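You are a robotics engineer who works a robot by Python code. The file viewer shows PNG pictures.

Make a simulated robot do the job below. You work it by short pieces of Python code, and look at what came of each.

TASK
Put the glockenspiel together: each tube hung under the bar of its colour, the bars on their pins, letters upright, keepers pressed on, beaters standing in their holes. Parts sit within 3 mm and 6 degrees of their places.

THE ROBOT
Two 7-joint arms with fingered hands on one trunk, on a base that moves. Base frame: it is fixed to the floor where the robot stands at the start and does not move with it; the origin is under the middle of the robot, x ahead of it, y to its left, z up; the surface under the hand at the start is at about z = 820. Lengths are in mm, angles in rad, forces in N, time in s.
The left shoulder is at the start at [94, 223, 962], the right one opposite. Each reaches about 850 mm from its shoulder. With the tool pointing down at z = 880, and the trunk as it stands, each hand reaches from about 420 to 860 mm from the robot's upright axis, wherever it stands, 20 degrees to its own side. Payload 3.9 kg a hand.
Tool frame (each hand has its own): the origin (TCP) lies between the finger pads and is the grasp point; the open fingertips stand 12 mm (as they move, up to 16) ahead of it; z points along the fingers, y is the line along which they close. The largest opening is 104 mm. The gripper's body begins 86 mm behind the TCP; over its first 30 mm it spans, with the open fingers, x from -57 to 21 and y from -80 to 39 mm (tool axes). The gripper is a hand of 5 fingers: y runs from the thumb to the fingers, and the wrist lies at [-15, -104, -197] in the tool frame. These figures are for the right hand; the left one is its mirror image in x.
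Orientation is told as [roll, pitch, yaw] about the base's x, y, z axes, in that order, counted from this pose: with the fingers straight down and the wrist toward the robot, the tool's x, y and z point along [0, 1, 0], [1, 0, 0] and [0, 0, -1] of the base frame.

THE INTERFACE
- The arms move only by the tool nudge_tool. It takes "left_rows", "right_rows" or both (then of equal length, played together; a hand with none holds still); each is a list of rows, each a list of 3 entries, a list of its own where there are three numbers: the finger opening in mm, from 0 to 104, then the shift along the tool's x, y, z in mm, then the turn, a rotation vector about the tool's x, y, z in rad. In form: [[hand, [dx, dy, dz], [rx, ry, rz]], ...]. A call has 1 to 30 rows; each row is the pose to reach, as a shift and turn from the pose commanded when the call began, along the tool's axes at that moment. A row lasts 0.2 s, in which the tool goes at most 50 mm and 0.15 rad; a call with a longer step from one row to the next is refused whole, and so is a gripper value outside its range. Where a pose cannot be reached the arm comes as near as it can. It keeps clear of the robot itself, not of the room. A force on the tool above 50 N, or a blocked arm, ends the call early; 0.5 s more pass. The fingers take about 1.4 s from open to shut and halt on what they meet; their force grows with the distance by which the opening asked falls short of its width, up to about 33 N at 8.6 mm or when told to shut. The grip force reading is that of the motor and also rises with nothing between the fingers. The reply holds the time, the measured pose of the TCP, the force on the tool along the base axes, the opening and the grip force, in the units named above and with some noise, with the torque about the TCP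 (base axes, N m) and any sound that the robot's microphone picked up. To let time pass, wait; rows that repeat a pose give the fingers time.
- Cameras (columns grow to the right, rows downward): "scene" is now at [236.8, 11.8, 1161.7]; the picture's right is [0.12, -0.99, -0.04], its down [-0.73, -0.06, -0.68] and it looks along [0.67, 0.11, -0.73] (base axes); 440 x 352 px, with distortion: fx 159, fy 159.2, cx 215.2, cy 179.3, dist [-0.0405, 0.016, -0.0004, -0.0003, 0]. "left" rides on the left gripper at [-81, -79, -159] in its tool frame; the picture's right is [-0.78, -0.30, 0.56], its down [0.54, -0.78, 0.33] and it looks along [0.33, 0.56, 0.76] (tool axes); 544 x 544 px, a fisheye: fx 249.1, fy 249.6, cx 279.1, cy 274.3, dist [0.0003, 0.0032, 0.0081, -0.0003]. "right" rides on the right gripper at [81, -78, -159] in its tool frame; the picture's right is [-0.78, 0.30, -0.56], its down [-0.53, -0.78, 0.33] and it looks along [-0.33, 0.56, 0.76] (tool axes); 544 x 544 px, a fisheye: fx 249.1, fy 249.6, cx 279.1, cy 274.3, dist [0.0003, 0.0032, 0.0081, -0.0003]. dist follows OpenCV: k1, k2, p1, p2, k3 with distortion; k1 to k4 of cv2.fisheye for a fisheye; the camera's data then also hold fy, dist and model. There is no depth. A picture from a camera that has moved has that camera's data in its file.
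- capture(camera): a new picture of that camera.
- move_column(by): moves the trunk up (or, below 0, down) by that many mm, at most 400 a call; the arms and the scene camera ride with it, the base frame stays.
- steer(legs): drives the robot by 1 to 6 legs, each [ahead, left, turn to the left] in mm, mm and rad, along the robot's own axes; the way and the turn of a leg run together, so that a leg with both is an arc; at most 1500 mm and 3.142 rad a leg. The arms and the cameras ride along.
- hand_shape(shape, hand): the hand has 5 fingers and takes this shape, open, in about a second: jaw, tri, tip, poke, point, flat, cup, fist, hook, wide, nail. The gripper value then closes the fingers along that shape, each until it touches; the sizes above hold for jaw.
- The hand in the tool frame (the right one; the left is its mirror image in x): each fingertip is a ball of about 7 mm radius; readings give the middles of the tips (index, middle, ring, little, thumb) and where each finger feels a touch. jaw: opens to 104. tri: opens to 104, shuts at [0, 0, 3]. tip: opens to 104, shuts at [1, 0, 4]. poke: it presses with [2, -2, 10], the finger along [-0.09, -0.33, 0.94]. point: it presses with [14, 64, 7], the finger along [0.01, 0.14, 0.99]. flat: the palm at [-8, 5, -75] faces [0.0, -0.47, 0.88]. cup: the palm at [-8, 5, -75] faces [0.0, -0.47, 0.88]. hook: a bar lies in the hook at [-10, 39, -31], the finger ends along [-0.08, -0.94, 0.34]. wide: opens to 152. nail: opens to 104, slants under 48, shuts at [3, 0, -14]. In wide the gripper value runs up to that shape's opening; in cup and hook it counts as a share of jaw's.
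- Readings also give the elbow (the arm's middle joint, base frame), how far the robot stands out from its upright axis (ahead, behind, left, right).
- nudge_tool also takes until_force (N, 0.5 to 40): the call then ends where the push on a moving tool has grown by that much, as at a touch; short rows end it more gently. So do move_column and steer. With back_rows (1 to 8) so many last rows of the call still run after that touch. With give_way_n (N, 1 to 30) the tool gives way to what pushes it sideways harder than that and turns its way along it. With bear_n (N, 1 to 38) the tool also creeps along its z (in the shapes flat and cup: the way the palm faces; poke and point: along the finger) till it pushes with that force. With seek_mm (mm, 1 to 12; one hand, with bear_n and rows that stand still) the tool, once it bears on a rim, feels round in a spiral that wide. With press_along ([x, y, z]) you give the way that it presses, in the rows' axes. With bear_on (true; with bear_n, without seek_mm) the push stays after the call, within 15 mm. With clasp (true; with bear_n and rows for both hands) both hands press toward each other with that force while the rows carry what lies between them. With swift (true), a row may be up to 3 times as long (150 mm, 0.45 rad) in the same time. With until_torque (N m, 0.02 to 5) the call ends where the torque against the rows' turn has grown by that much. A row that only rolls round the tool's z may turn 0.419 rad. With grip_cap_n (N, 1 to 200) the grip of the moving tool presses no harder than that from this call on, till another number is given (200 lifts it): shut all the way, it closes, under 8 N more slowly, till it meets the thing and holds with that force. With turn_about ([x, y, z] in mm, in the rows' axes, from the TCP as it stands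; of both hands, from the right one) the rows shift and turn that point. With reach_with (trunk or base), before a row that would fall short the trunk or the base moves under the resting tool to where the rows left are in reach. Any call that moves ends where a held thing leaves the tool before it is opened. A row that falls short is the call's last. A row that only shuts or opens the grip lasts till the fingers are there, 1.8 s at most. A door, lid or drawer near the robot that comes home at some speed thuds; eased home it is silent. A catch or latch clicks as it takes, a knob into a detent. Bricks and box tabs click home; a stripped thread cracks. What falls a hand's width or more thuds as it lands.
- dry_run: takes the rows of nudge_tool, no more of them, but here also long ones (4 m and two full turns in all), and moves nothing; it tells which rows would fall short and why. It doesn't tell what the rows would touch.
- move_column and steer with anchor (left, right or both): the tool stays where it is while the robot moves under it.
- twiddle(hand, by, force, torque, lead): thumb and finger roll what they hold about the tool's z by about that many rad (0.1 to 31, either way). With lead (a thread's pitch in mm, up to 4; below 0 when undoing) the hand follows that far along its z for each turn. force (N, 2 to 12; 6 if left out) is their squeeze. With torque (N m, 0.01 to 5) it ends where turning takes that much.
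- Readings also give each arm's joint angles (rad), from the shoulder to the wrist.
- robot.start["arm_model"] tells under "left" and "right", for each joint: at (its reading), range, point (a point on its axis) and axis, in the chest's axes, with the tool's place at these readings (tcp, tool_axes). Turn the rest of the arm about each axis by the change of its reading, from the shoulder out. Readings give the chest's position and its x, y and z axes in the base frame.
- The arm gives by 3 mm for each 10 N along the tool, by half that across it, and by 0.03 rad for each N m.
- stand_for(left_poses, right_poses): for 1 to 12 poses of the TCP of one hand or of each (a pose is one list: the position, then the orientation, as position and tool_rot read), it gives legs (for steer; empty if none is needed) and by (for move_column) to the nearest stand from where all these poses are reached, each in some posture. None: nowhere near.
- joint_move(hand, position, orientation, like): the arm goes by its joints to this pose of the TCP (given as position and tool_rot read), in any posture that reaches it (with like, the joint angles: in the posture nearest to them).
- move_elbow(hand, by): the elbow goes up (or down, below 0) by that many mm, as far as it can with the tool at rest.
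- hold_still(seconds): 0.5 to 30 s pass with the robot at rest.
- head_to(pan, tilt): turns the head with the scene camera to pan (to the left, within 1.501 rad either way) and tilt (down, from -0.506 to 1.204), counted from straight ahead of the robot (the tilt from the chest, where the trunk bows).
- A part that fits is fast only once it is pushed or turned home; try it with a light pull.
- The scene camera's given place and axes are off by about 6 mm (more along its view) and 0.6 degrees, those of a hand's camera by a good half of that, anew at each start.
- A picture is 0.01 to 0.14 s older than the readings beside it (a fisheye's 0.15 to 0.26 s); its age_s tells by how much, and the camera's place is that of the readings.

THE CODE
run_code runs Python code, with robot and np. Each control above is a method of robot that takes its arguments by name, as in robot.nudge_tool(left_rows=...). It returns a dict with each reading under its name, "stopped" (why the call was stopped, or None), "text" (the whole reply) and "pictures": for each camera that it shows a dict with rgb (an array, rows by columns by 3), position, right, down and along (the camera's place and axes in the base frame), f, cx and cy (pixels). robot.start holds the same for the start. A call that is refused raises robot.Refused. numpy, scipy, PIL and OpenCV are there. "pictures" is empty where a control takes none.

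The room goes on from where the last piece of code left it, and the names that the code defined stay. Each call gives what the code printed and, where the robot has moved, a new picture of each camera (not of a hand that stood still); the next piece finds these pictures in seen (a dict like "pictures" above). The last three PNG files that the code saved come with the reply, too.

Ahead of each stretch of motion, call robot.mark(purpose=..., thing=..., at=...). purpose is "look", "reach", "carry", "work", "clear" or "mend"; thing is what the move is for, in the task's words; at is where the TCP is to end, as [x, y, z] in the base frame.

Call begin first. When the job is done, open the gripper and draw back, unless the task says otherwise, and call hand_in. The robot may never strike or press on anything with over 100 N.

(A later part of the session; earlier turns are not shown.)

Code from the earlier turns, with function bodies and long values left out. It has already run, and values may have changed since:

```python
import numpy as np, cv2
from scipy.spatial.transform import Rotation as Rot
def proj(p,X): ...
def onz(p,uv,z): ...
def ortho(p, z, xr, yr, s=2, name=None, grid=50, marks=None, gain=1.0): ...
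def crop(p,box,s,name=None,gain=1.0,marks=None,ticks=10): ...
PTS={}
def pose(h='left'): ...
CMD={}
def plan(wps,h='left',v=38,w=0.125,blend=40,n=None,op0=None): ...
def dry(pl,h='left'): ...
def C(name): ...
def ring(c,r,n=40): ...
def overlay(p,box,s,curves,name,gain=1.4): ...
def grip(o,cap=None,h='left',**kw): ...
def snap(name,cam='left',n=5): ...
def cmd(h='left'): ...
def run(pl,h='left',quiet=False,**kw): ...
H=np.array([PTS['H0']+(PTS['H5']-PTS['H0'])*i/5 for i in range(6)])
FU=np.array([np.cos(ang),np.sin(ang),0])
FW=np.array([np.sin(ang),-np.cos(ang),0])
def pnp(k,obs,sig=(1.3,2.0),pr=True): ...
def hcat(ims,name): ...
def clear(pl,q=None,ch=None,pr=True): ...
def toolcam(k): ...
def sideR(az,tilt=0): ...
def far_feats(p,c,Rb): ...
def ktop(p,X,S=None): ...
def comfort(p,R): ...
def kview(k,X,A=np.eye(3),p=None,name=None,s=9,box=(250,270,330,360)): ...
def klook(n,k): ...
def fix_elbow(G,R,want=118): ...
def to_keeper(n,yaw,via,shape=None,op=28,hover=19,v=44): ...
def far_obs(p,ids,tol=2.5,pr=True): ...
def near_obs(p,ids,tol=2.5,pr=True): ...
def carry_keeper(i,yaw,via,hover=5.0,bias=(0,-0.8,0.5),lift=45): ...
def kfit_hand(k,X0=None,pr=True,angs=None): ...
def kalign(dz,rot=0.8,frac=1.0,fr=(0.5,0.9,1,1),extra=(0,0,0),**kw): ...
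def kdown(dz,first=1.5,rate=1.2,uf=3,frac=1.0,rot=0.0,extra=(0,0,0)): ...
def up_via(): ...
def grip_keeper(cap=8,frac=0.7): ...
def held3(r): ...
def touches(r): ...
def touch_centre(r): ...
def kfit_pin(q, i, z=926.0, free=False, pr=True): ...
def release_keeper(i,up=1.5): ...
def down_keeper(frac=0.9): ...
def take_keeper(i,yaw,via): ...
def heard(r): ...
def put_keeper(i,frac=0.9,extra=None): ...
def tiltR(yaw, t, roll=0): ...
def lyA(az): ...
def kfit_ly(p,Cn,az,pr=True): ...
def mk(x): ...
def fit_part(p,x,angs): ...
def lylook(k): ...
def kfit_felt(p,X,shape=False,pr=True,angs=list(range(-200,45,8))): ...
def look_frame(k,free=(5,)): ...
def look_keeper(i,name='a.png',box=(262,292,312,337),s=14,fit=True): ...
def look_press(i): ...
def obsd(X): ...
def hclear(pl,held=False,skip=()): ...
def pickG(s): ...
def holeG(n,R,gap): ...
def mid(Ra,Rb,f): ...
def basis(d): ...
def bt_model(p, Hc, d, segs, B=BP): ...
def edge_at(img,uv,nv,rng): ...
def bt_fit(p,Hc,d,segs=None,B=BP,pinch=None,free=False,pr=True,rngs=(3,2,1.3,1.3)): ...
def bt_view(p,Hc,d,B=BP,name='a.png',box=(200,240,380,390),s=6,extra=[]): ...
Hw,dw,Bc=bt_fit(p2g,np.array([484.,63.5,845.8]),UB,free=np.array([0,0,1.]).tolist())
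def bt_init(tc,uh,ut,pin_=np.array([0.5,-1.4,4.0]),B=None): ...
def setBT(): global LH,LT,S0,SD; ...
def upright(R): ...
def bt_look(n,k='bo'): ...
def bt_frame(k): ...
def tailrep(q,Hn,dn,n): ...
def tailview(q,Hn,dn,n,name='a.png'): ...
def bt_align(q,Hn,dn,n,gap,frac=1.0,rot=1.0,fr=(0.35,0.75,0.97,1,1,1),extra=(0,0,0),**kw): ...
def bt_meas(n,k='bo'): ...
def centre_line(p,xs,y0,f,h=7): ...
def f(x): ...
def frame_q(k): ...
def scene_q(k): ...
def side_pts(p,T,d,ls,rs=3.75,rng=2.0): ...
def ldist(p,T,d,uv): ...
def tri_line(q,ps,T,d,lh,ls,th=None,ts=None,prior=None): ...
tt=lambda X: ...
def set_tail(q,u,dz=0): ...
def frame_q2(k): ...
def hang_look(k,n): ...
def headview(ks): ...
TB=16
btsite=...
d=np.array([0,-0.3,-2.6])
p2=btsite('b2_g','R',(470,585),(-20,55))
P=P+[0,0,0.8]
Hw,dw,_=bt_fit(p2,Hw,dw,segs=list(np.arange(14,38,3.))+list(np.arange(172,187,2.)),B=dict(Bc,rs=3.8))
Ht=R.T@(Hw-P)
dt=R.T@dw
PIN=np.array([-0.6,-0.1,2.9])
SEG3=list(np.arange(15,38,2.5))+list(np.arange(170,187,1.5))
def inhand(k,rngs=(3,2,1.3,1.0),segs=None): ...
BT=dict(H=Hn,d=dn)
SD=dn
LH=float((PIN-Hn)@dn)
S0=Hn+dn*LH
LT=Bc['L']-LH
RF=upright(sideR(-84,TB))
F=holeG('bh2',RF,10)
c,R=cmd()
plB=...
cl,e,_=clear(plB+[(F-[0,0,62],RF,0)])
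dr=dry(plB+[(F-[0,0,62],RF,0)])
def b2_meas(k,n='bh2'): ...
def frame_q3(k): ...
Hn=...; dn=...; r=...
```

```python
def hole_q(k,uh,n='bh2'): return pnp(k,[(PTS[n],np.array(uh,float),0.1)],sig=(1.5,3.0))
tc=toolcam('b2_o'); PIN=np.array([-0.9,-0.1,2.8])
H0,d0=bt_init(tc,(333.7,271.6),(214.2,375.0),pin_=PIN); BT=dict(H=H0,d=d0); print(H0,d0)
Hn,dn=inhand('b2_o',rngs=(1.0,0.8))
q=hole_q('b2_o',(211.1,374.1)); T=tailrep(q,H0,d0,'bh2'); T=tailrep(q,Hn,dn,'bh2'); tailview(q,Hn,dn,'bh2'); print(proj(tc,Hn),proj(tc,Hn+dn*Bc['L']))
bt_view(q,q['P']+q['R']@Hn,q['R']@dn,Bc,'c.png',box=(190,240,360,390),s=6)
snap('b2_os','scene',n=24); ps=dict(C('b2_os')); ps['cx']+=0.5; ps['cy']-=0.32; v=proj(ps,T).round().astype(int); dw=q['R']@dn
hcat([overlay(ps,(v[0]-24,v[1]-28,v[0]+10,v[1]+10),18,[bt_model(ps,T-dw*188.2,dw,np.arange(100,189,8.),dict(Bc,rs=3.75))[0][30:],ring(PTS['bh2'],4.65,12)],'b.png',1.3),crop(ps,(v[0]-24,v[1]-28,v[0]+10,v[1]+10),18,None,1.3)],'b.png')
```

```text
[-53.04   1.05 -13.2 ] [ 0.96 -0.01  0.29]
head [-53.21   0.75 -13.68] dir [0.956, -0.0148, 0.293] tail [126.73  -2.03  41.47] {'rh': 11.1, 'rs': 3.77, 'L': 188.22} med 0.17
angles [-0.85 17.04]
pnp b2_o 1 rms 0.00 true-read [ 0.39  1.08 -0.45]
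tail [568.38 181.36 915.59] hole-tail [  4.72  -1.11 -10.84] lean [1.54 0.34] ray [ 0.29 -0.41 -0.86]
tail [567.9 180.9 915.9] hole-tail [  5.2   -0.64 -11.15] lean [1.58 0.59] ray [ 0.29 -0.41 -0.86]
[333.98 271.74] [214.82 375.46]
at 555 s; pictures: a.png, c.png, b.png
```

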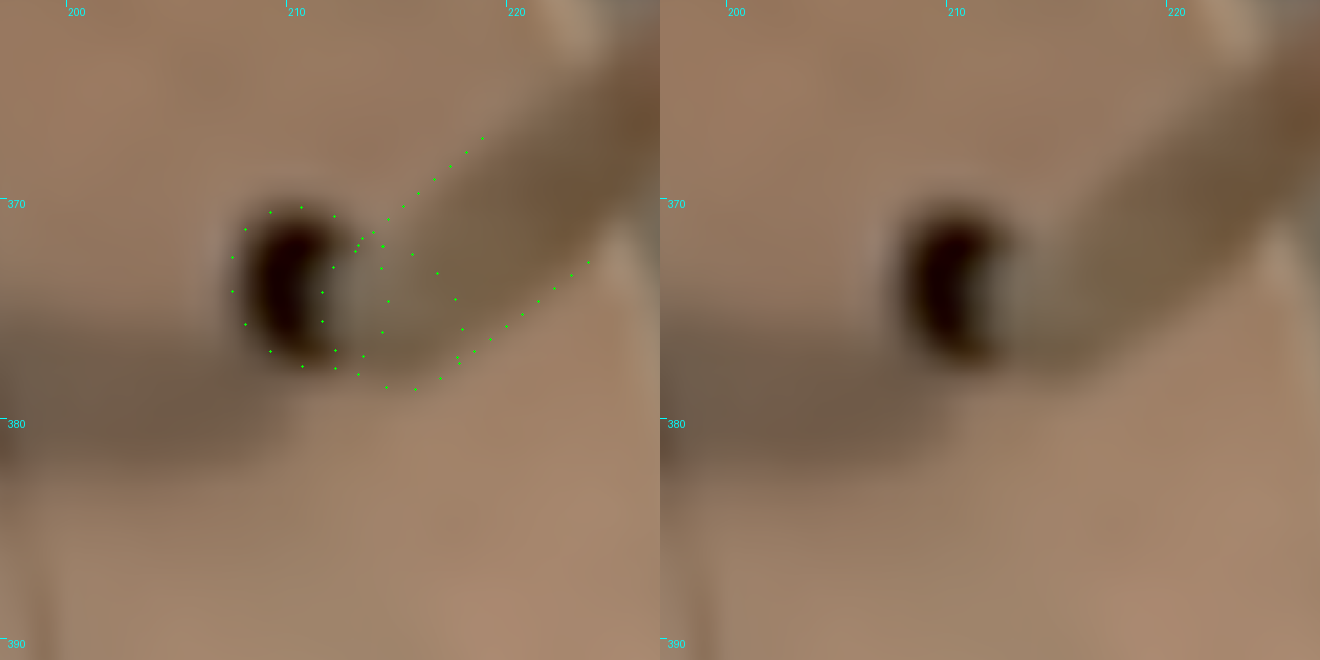

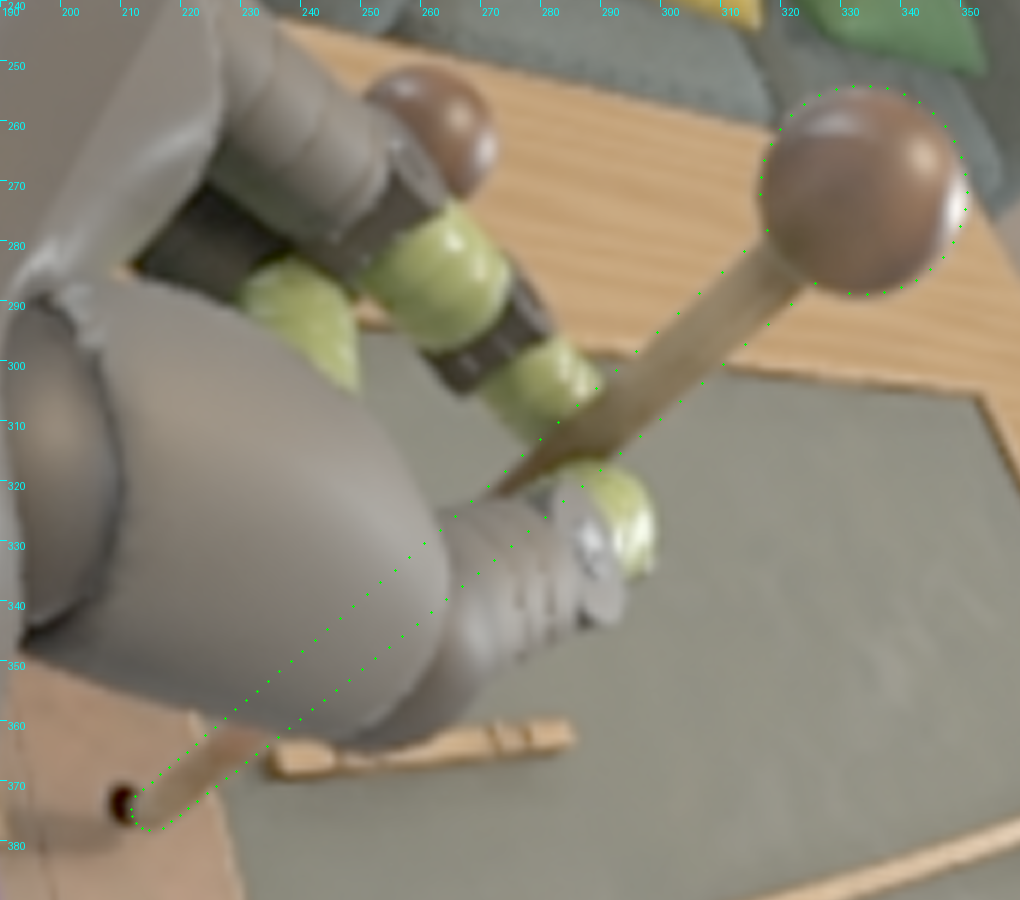

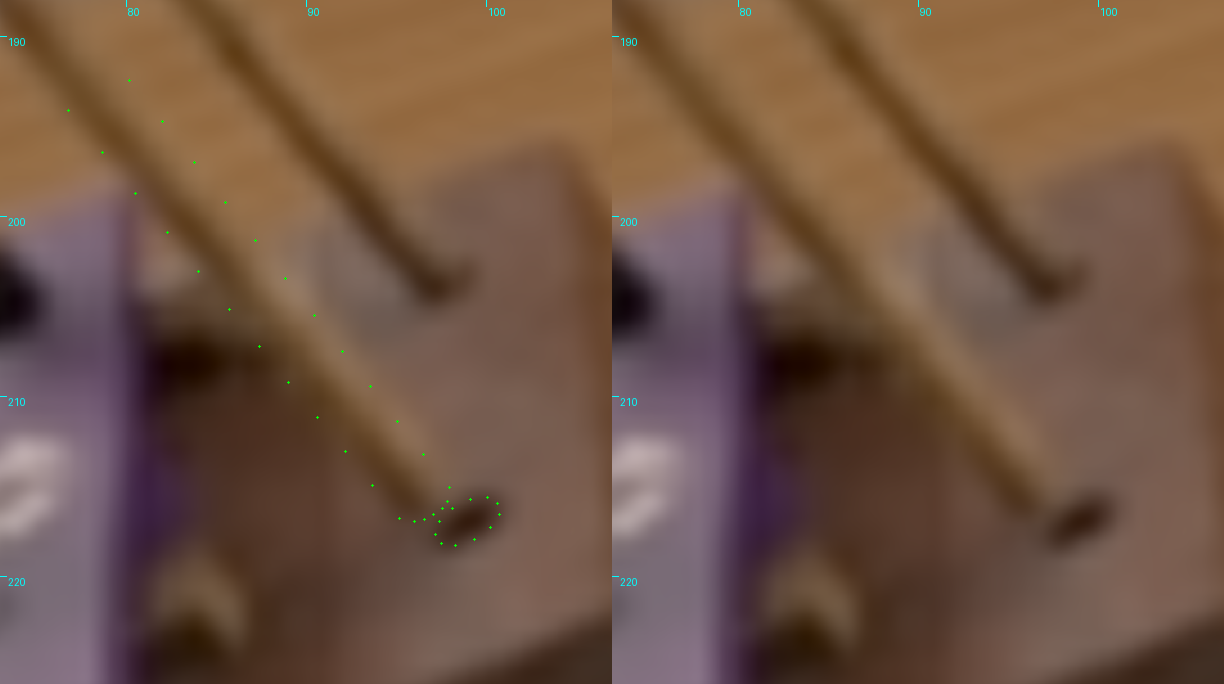

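```python
H0,d0=bt_init(tc,(333.9,271.7),(214.45,375.15),pin_=PIN); BT=dict(H=H0,d=d0); q0=q; T=tailrep(q,H0,d0,'bh2')
r=bt_align(q,H0,d0,'bh2',4.0,rot=0.9,frac=0.95,fr=(0.25,0.6,0.88,1,1,1,1),until_force=1.5); print(r['left_fingertips'])
def reg_q(k,q0,n='bh2'):
    # place of the hole in a new picture, from the block's edges and grain
    p=C(k); xr,yr,s=(536,590),(150,212),4; A=np.asarray(ortho(q0,904.75,xr,yr,s=s,grid=0)).astype(np.float32); B_=np.asarray(ortho(p,904.75,xr,yr,s=s,grid=0)).astype(np.float32)
    Y,X=np.meshgrid(np.arange(yr[1],yr[0],-1/s),np.arange(xr[1],xr[0],-1/s)); dd=np.stack([X,Y,0*X+904.75],-1)-H[0]; u=dd@FU; w=dd@FW
    m=(u>-64)&(u<-42)&(w>266)&(w<314); hp=lambda I:cv2.GaussianBlur(np.log(I+8),(0,0),2)-cv2.GaussianBlur(np.log(I+8),(0,0),8); A=hp(A);B_=hp(B_); best=None
    for dx in np.arange(-16,17):
        for dy in np.arange(-16,17):
            e=np.abs(np.roll(B_,(-dx,-dy),(0,1))-A)[m].mean()
            if best is None or e<best[0]: best=(e,dx,dy)
    sh=np.array([-best[1]/s,-best[2]/s,0]); print('block shift',sh,best[0]); return hole_q(k,proj(p,PTS[n]+sh))
def b2_meas(k):
    snap(k,n=12); q=reg_q(k,q0); Hn,dn=inhand(k,rngs=(1.0,0.8),segs=list(np.arange(15,38,2.5))+list(np.arange(168,182,1.5))); T=tailrep(q,BT['H'],BT['d'],'bh2'); tailview(q,BT['H'],BT['d'],'bh2'); print(proj(toolcam(k),Hn),proj(toolcam(k),Hn+dn*Bc['L']),'hole px',proj(q,PTS['bh2']),'true-cmd',q['P']-cmd()[0])
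    snap(k+'s','scene',n=24); ps=dict(C(k+'s')); ps['cx']+=0.5; ps['cy']-=0.32; v=proj(ps,T).round().astype(int); dw=q['R']@BT['d']
    hcat([overlay(ps,(v[0]-24,v[1]-28,v[0]+10,v[1]+10),18,[bt_model(ps,T-dw*188.2,dw,np.arange(100,189,8.),dict(Bc,rs=3.75))[0][30:],ring(PTS['bh2'],4.65,12)],'b.png',1.3),crop(ps,(v[0]-24,v[1]-28,v[0]+10,v[1]+10),18,None,1.3)],'b.png'); return q
q=b2_meas('b2_o2')
```

```text
tail [568.23 181.13 915.67] hole-tail [  4.87  -0.88 -10.92] lean [1.55 0.4 ] ray [ 0.29 -0.41 -0.86]
t 556.9 p [573.4, 181.6, 1042.6] rpy [-73.1, -0.7, 5.7] F [-0.3, -0.2, -0.2] M [0.0, 0.03, -0.05] w 6.0 gf 9.3 elb [232.1, 544.0, 977.0] 
    ['left_mean force: [0.36, 0.0, -0.08]', 'left_touch: [[-0.6, 3.0, 3.0], -, -, -, [-2.1, -3.7, 1.8]]', 'stops so far: 1']
[[-1.0, 8.0, 4.0], [7.4, -1.9, -58.8], [24.6, -3.6, -67.1], [37.2, -5.2, -70.5], [-1.6, -9.6, 1.7]]
block shift [-0.75  0.5   0.  ] 0.014109653
pnp b2_o2 1 rms 0.00 true-read [ 0.54 -0.28  0.37]
head [-53.1    0.96 -13.23] dir [0.9571, -0.0176, 0.2892] tail [127.05  -2.35  41.2 ] {'rh': 11.1, 'rs': 3.77, 'L': 188.22} med 0.17
angles [-1.01 16.81]
tail [574.21 178.62 909.42] hole-tail [-1.1   1.63 -4.67] lean [ 0.08 -0.01] ray [ 0.31 -0.41 -0.86]
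[333.96 271.81] [214.53 375.79] hole px [211.77 377.33] true-cmd [ 0.25 -0.02  0.02]
at 557 s; pictures: scene, left, a.png, b.png
```

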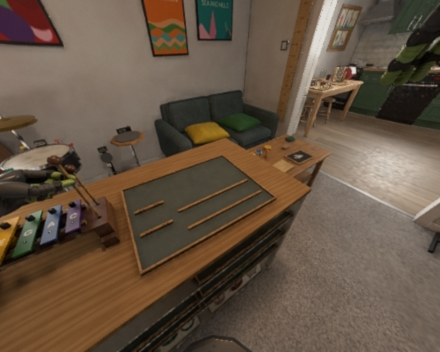

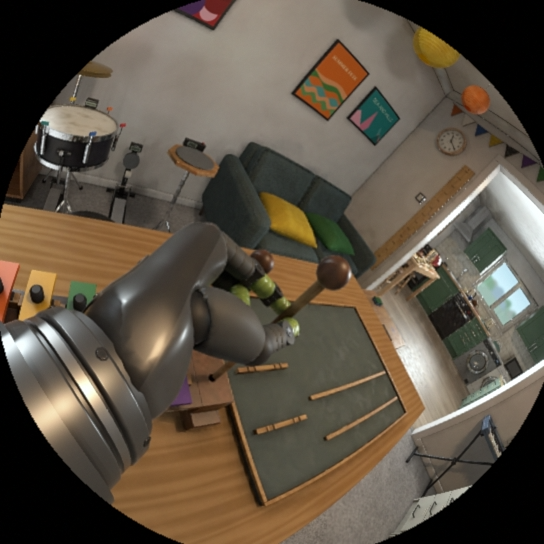

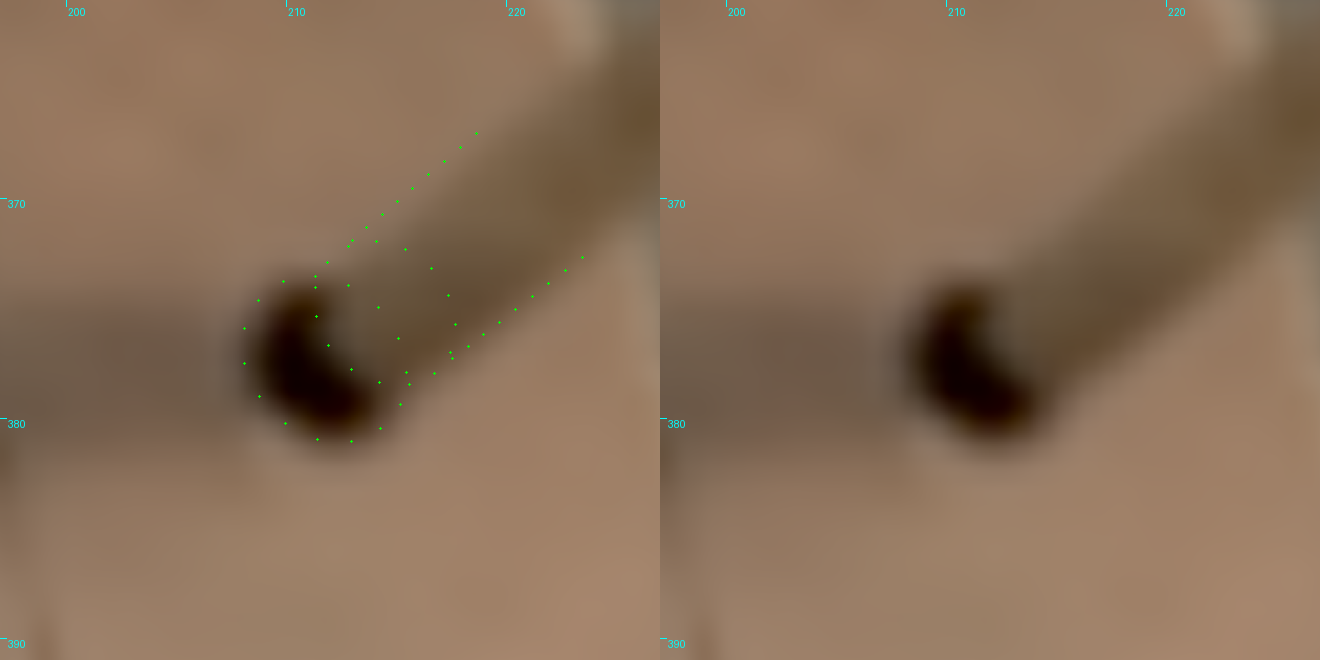

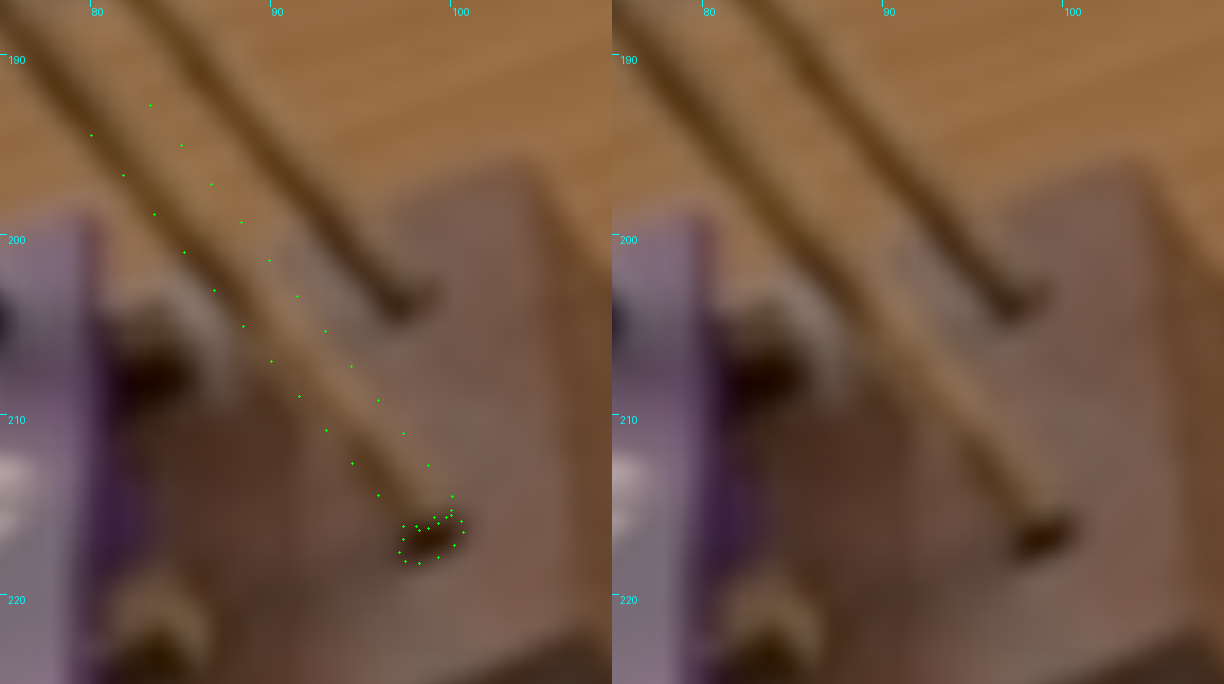

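```python
c,R=cmd(); dd=np.array([-0.75,1.2,-3.0])
r=run([(c+dd*[min(1,1.6*f),min(1,1.6*f),f],R,0) for f in (0.35,0.75,1,1,1,1)],until_force=1.5)
q=b2_meas('b2_o3')
```

```text
t 558.5 p [574.0, 182.9, 1041.1] rpy [-73.1, -0.7, 5.7] F [0.4, 0.0, -0.5] M [0.0, 0.0, -0.01] w 3.7 gf 8.7 elb [231.7, 545.5, 973.4] 
    ['left_mean force: [-0.01, 0.19, -0.18]', 'left_touch: [[-0.5, 4.3, 3.2], -, -, -, [-1.4, -3.8, 2.0]]', 'stops so far: 1']
block shift [0.75 0.25 0.  ] 0.01308634
pnp b2_o3 1 rms 0.00 true-read [-0.63 -0.28 -0.12]
head [-53.07   0.94 -13.33] dir [0.9566, -0.0165, 0.291] tail [126.98  -2.16  41.44] {'rh': 11.1, 'rs': 3.77, 'L': 188.22} med 0.18
angles [-0.94 16.92]
tail [573.49 179.95 907.43] hole-tail [-0.39  0.31 -2.69] lean [ 0.15 -0.02] ray [ 0.31 -0.41 -0.86]
[333.89 271.82] [214.69 375.63] hole px [213.41 376.27] true-cmd [0.44 0.07 1.03]
at 558 s; pictures: scene, a.png, b.png
```

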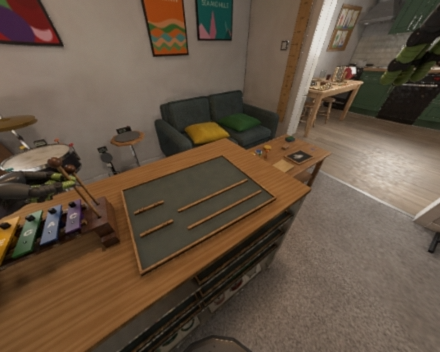

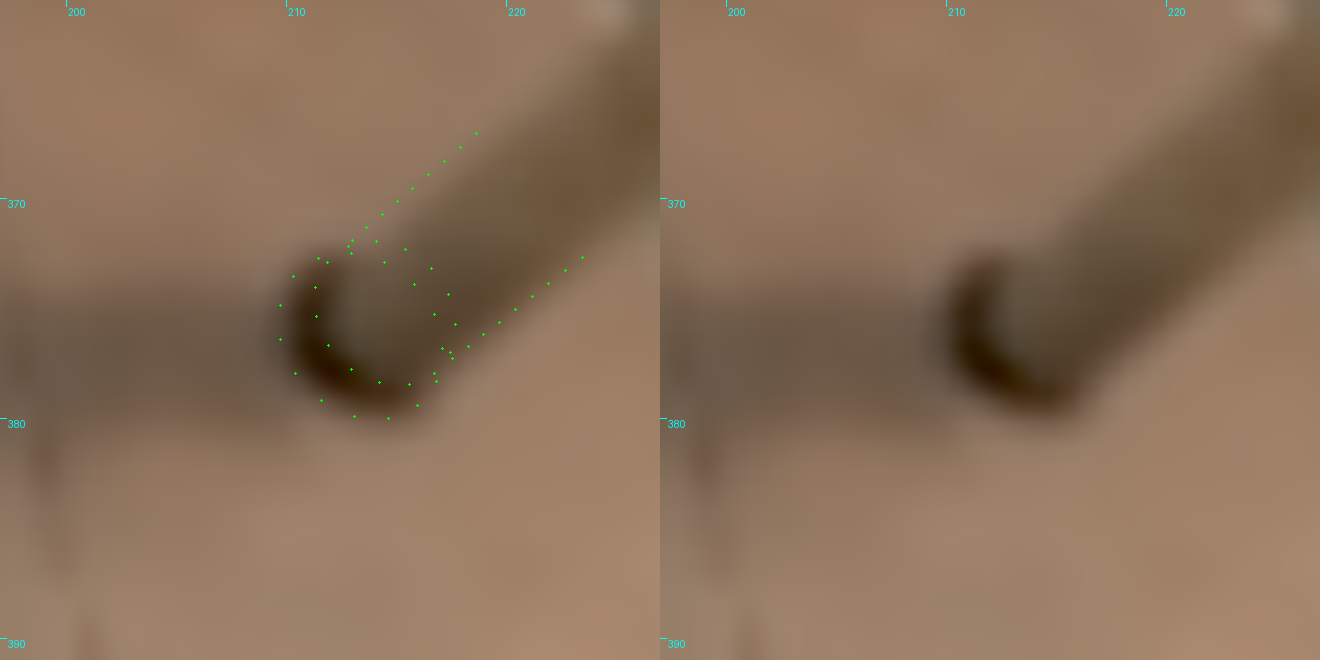

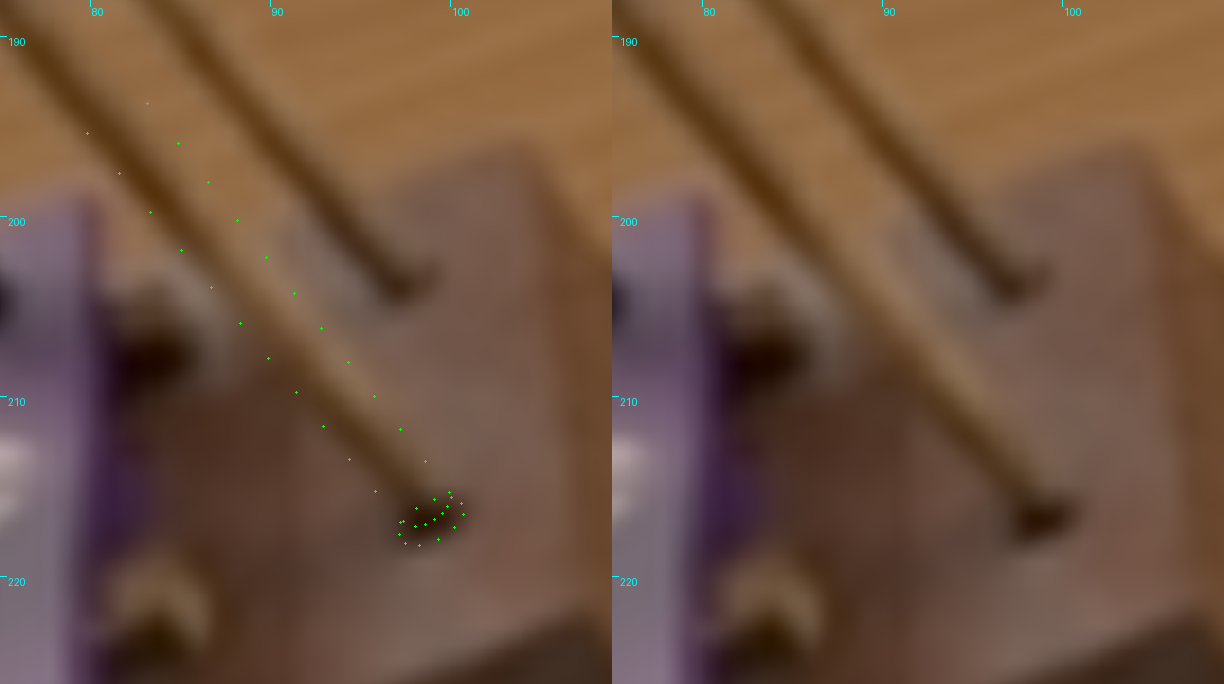

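```python
c,R=cmd(); dd=np.array([-0.15,0.2,0])
r=run([(c+dd-[0,0,z],R,0) for z in (1.2,2.6,4.0,5.6,7.4,9.2,10,10)],until_force=1.4)
snap('b2_i',n=8); Hn,dn=inhand('b2_i',rngs=(3,1.5,1.0),segs=list(np.arange(15,38,2.5))+list(np.arange(166,174,1.5))); print('head moved in the hand',Hn-BT['H'])
if not r['stopped'] and np.linalg.norm(Hn-BT['H'])<1.8:
    c,R=cmd(); r=run([(c-[0,0,z],R,0) for z in (2.5,7,12,17,22,27,32,36.5,39.5,41.5,43.2,44.8,46.2,47.5)],until_force=2.2); print(r['left_fingertips'])
    snap('b2_j',n=8); tc=toolcam('b2_j'); Hn,dn,_=bt_fit(tc,BT['H'],BT['d'],list(np.arange(15,38,2.5)),B=dict(Bc,rs=3.8,rh=11.1,tail=False),pinch=(PIN,0.15)); print('head moved in the hand',Hn-BT['H'],'head z',(pose()[0]+pose()[1]@Hn))
    snap('b2_js','scene',n=16); crop(C('b2_js'),(35,140,125,235),10,'b.png',1.8)
```

```text
t 559.8 p [573.2, 182.0, 1036.8] rpy [-73.2, -0.6, 5.7] F [0.2, -0.8, 1.9] M [0.01, -0.01, 0.0] w 3.6 gf 8.8 elb [228.6, 540.6, 978.1] STOP: stopped in row 4 (left hand): the force on the tool changed by as much as was asked; the commanded pose now li
    ['left_touch: [[-0.8, 4.7, 2.9], -, -, -, [-1.5, -4.0, 2.1]]', 'stops so far: 1']
head [-53.02  -0.34 -12.59] dir [0.9607, 0.0067, 0.2773] tail [127.81   0.92  39.61] {'rh': 11.1, 'rs': 3.62, 'L': 188.22} med 0.20
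angles [ 0.38 16.1 ]
head moved in the hand [ 0.1  -1.3   0.62]
at 560 s; pictures: scene, left
```

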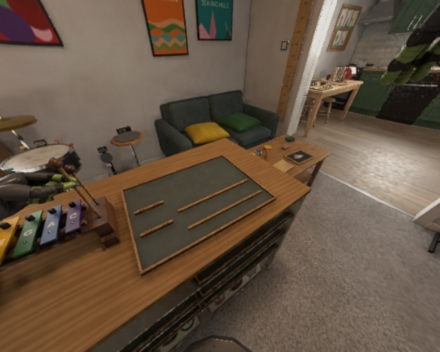

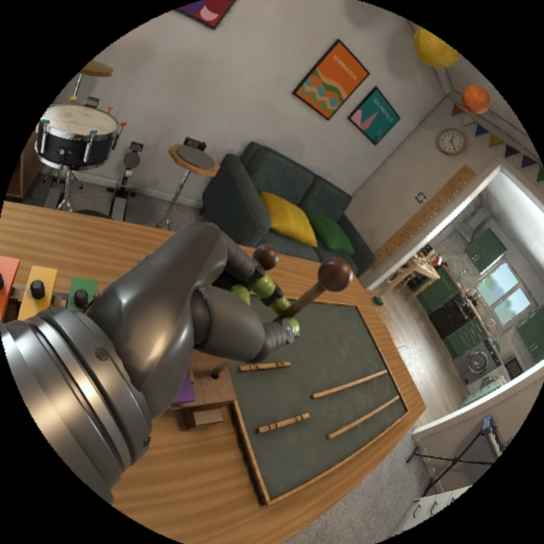

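```python
snap('b2_i',n=12); q=reg_q('b2_i',q0); tc=toolcam('b2_i'); print('hole px',proj(q,PTS['bh2']),'true-cmd',q['P']-cmd()[0])
hcat([overlay(q,(200,358,232,388),22,[ring(PTS['bh2'],4.65,16)],'a.png',1.6),crop(q,(200,358,232,388),22,None,1.6)],'a.png')
bt_view(tc,BT['H'],BT['d'],Bc,'c.png',box=(190,230,360,390),s=6)
snap('b2_is','scene',n=24); crop(C('b2_is'),(50,145,115,225),13,'b.png',1.4)
```

```text
block shift [-0.25  0.25  0.  ] 0.015494445
pnp b2_i 1 rms 0.00 true-read [ 0.17 -0.15  0.15]
hole px [214.01 375.  ] true-cmd [ 0.58 -0.9   0.15]
at 560 s; pictures: a.png, c.png, b.png
```

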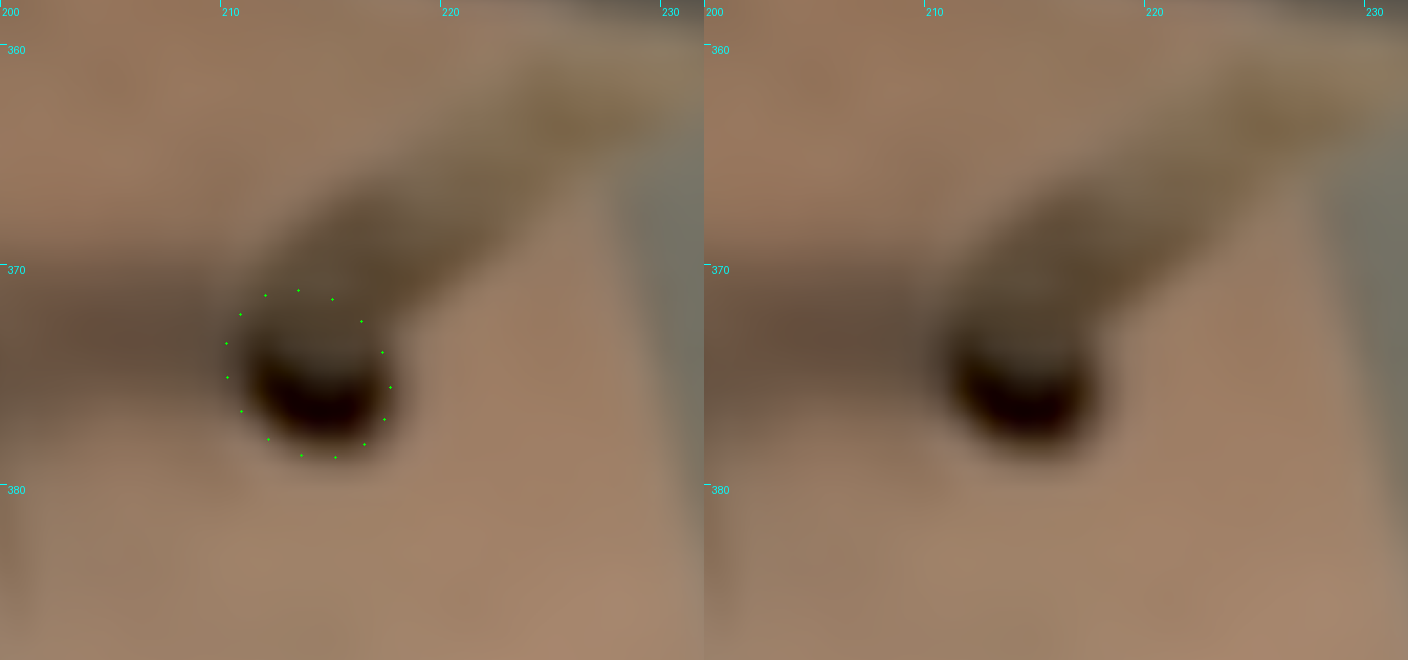

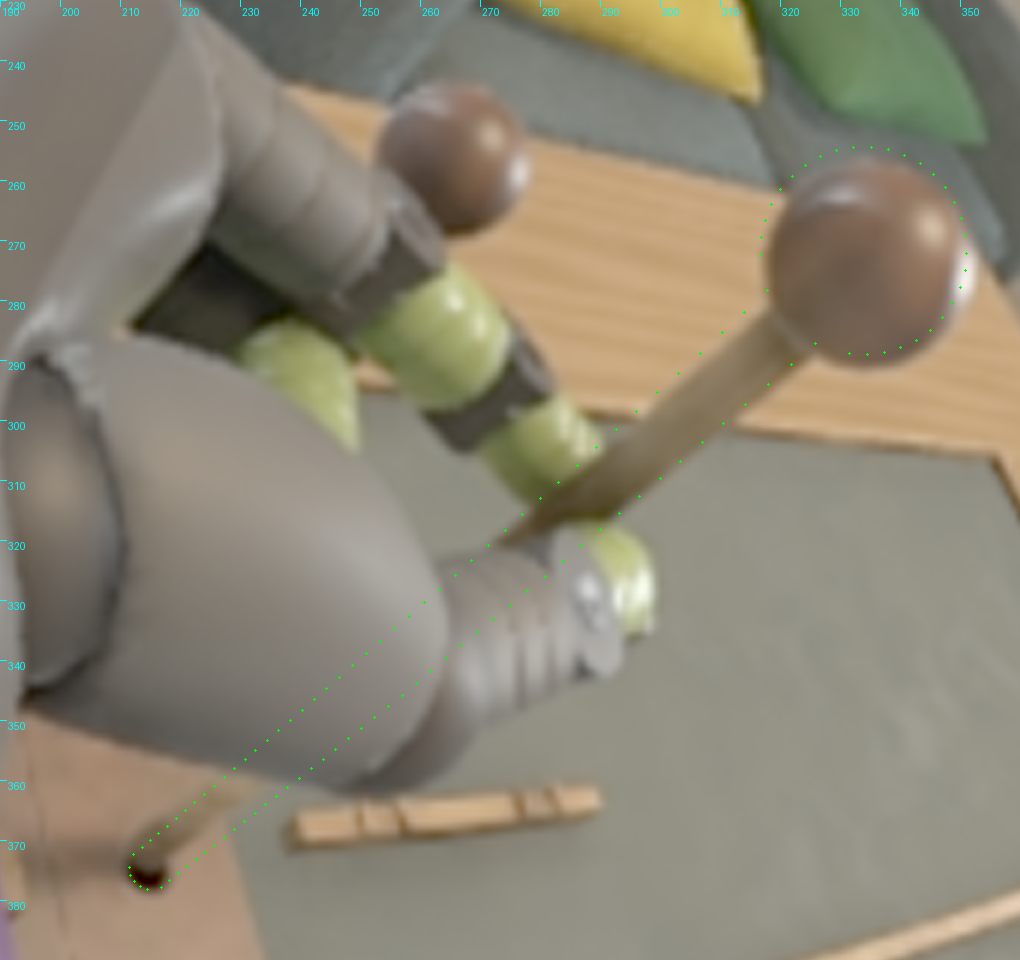

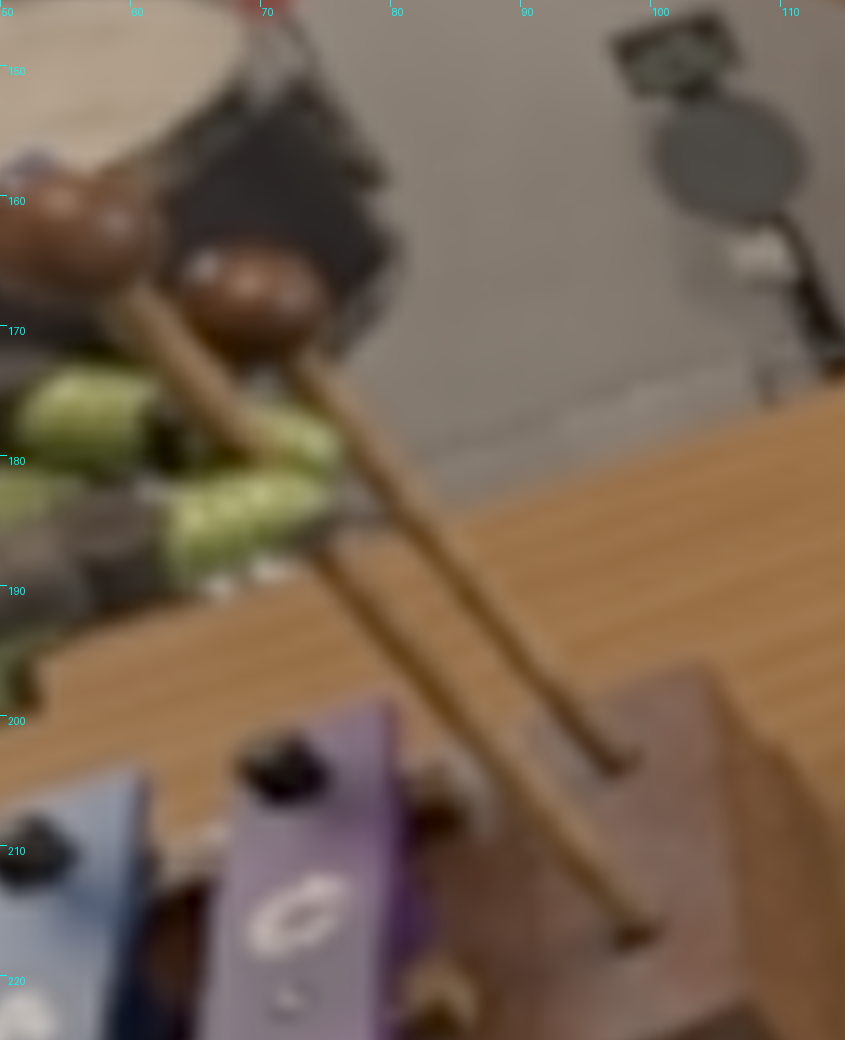

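```python
T=onz(q,np.array([214.3,372.0]),904.75); Hh=onz(q,np.array([214.3,375.1]),904.75); dd=Hh-T; print(dd)
H0,d0=bt_init(tc,(334.8,273.8),(214.3,372.0),pin_=PIN); BT=dict(H=H0,d=d0); tailrep(q,H0,d0,'bh2')
c,R=cmd(); robot.mark(purpose='mend',thing='beater',at=(c+dd).round().tolist())
arm=q['R']@(H0+d0*Bc['L']); rv=np.cross(q['R']@d0,[0,0,-1.])*0.9; sh=dd*0.9+arm-Rot.from_rotvec(rv).as_matrix()@arm; print(np.degrees(rv),sh)
r=run([(c+sh*f+[0,0,z],Rot.from_rotvec(rv*f).as_matrix()@R,0) for f,z in ((0,1.6),(0.1,2.8),(0.6,2.8),(1,2.6),(1,2.5),(1,2.5),(1,2.5))])
q=b2_meas('b2_o4')
```

```text
[-3.83  0.48  0.  ]
tail [577.27 178.74 903.41] hole-tail [-4.17  1.51  1.34] lean [-1.51  0.13] ray [ 0.32 -0.41 -0.85]
[0.12 1.36 0.  ] [-0.28  0.15  0.06]
t 561.3 p [573.8, 183.2, 1040.9] rpy [-72.8, 1.0, 5.8] F [0.7, 0.4, -0.5] M [0.04, 0.01, 0.0] w 3.6 gf 9.3 elb [233.6, 544.6, 982.6] 
    ['left_mean force: [-0.3, 0.19, 0.25]', 'left_touch: [[-1.4, 4.1, 2.8], -, -, -, [-1.5, -3.8, 1.6]]', 'stops so far: 1']
block shift [0.   0.75 0.  ] 0.013830563
pnp b2_o4 1 rms 0.00 true-read [-0.09 -0.55  0.26]
head [-53.07  -0.73 -13.37] dir [0.9564, 0.0146, 0.2918] tail [126.94   2.01  41.56] {'rh': 11.1, 'rs': 3.64, 'L': 188.22} med 0.12
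angles [ 0.83 16.97]
tail [573.79 179.92 907.55] hole-tail [-0.68  0.34 -2.8 ] lean [ 0.13 -0.03] ray [ 0.3  -0.4  -0.86]
[334.9  273.78] [214.06 372.22] hole px [213.2  373.32] true-cmd [ 1.2  -0.25  1.8 ]
at 561 s; pictures: scene, a.png, b.png
```

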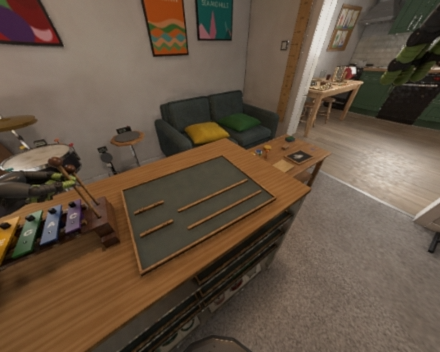

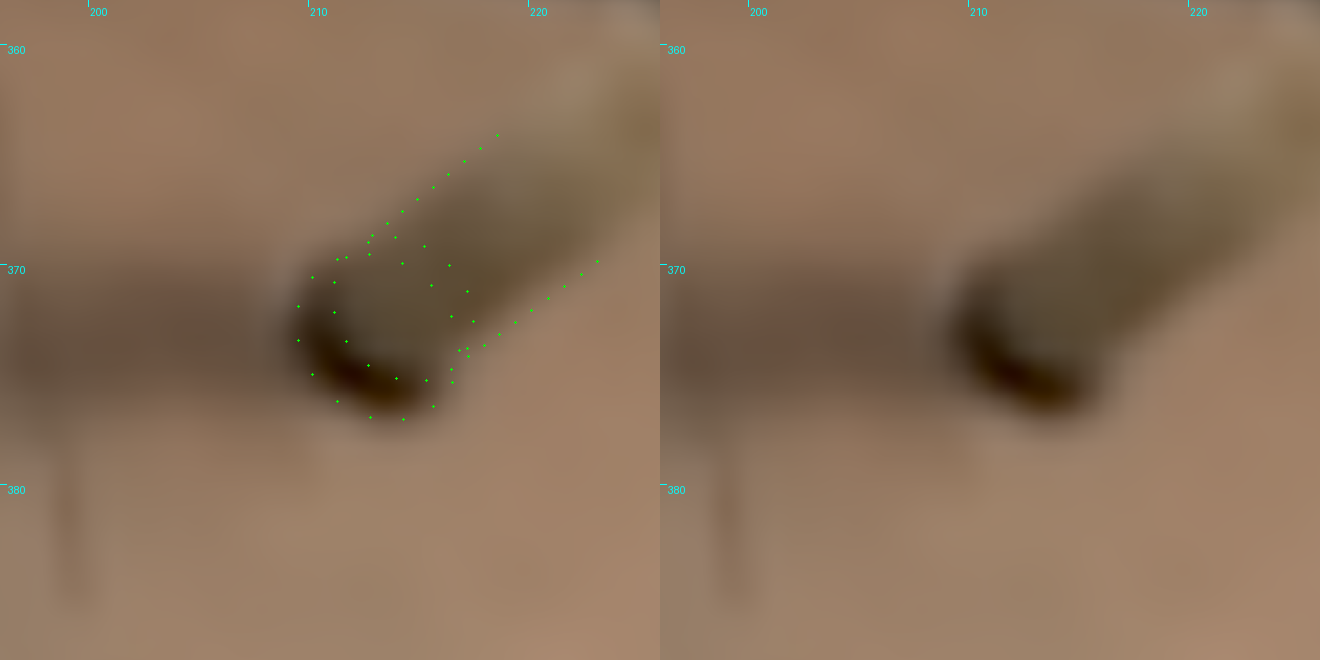

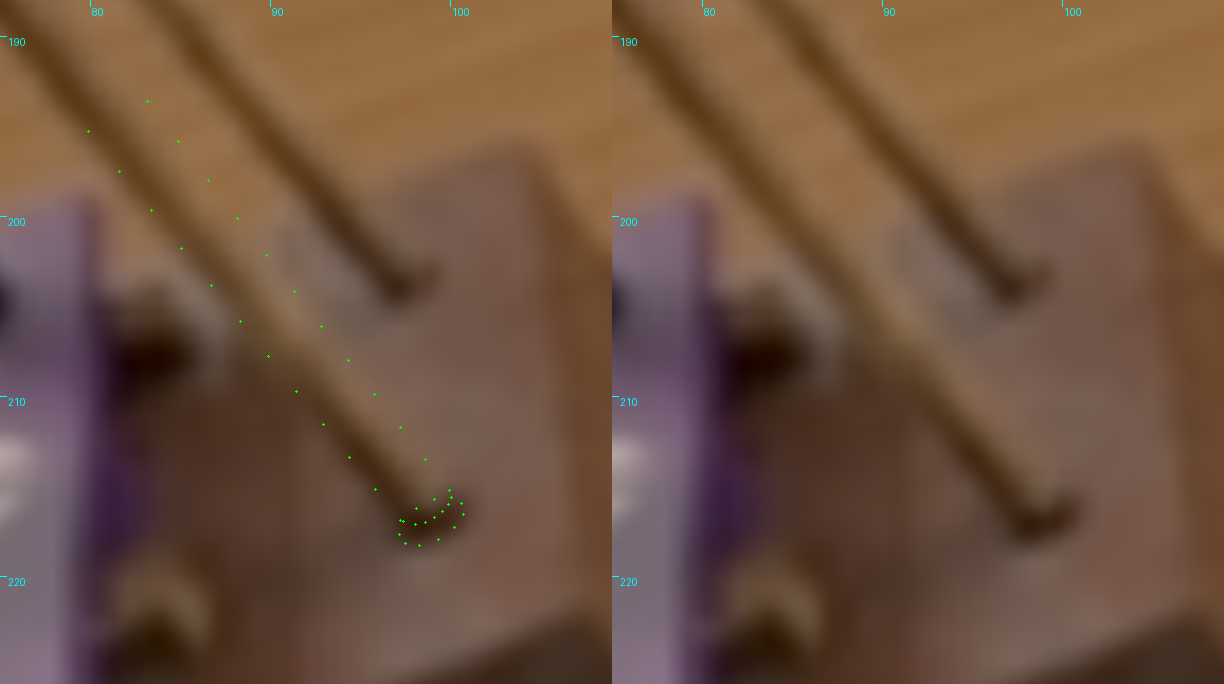

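```python
robot.mark(purpose='carry',thing='beater',at=(pose()[0]-[0,0,53]).round().tolist())
c,R=cmd(); dd=np.array([-0.2,0.45,0])
r=run([(c+dd-[0,0,z],R,0) for z in (1.3,2.8,4.4,6.2,8,9.5,10,10)],until_force=1.5)
snap('b2_i',n=8); tc=toolcam('b2_i'); Hn,dn,_=bt_fit(tc,BT['H'],BT['d'],list(np.arange(15,38,2.5)),B=dict(Bc,rs=3.8,rh=11.1,tail=False),pinch=(PIN,0.15)); print('head moved in the hand',Hn-BT['H'])
crop(tc,(200,358,232,388),22,'a.png',1.6)
if not r['stopped'] and np.linalg.norm(Hn-BT['H'])<1.8:
    c,R=cmd(); r=run([(c-[0,0,z],R,0) for z in (2.5,7,12,17,22,27,32,36.5,39.5,41.5,43.2,44.8,46.2,47.5)],until_force=2.2); print(r['left_fingertips'])
    snap('b2_j',n=8); tc=toolcam('b2_j'); Hn,dn,_=bt_fit(tc,BT['H'],BT['d'],list(np.arange(15,38,2.5)),B=dict(Bc,rs=3.8,rh=11.1,tail=False),pinch=(PIN,0.15)); print('head moved in the hand',Hn-BT['H'],'head z',(pose()[0]+pose()[1]@Hn))
    snap('b2_js','scene',n=16); crop(C('b2_js'),(35,140,125,235),10,'b.png',1.8)
```

```text
t 563.1 p [572.3, 183.5, 1031.9] rpy [-72.9, 1.1, 5.8] F [1.0, 0.3, -1.0] M [0.0, -0.01, -0.01] w 3.6 gf 9.0 elb [225.1, 546.0, 981.7] 
    ['left_touch: [[-0.7, 4.0, 2.9], -, -, -, [-1.3, -4.2, 2.1]]', 'stops so far: 1']
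head [-52.65  -0.7  -13.87] dir [0.9522, 0.0152, 0.3051] tail [126.57   2.16  43.55] {'rh': 11.1, 'rs': 3.73, 'L': 188.22, 'tail': 0.0} med 0.20
head moved in the hand [ 0.37  0.07 -0.51]
t 566.0 p [572.0, 183.6, 989.4] rpy [-72.8, 1.0, 5.8] F [-1.1, -0.5, 1.2] M [-0.02, -0.03, -0.05] w 5.2 gf 8.5 elb [213.2, 546.1, 970.2] STOP: stopped in row 12 (left hand): the force on the tool changed by as much as was asked; the commanded pose now l
    ['left_touch: [[-1.2, 3.8, 3.2], -, -, -, [-1.7, -4.5, 2.7]]', 'stops so far: 1']
[[-1.0, 8.0, 4.0], [7.4, -1.9, -58.8], [24.6, -3.6, -67.1], [37.2, -5.2, -70.5], [-1.6, -9.2, 2.3]]
head [-52.71  -0.18 -14.59] dir [0.9486, 0.0091, 0.3164] tail [125.84   1.53  44.96] {'rh': 11.1, 'rs': 3.38, 'L': 188.22, 'tail': 0.0} med 0.22
head moved in the hand [ 0.32  0.59 -1.23] head z [ 572.97  182.01 1044.06]
at 566 s; pictures: scene, left, a.png, b.png
```

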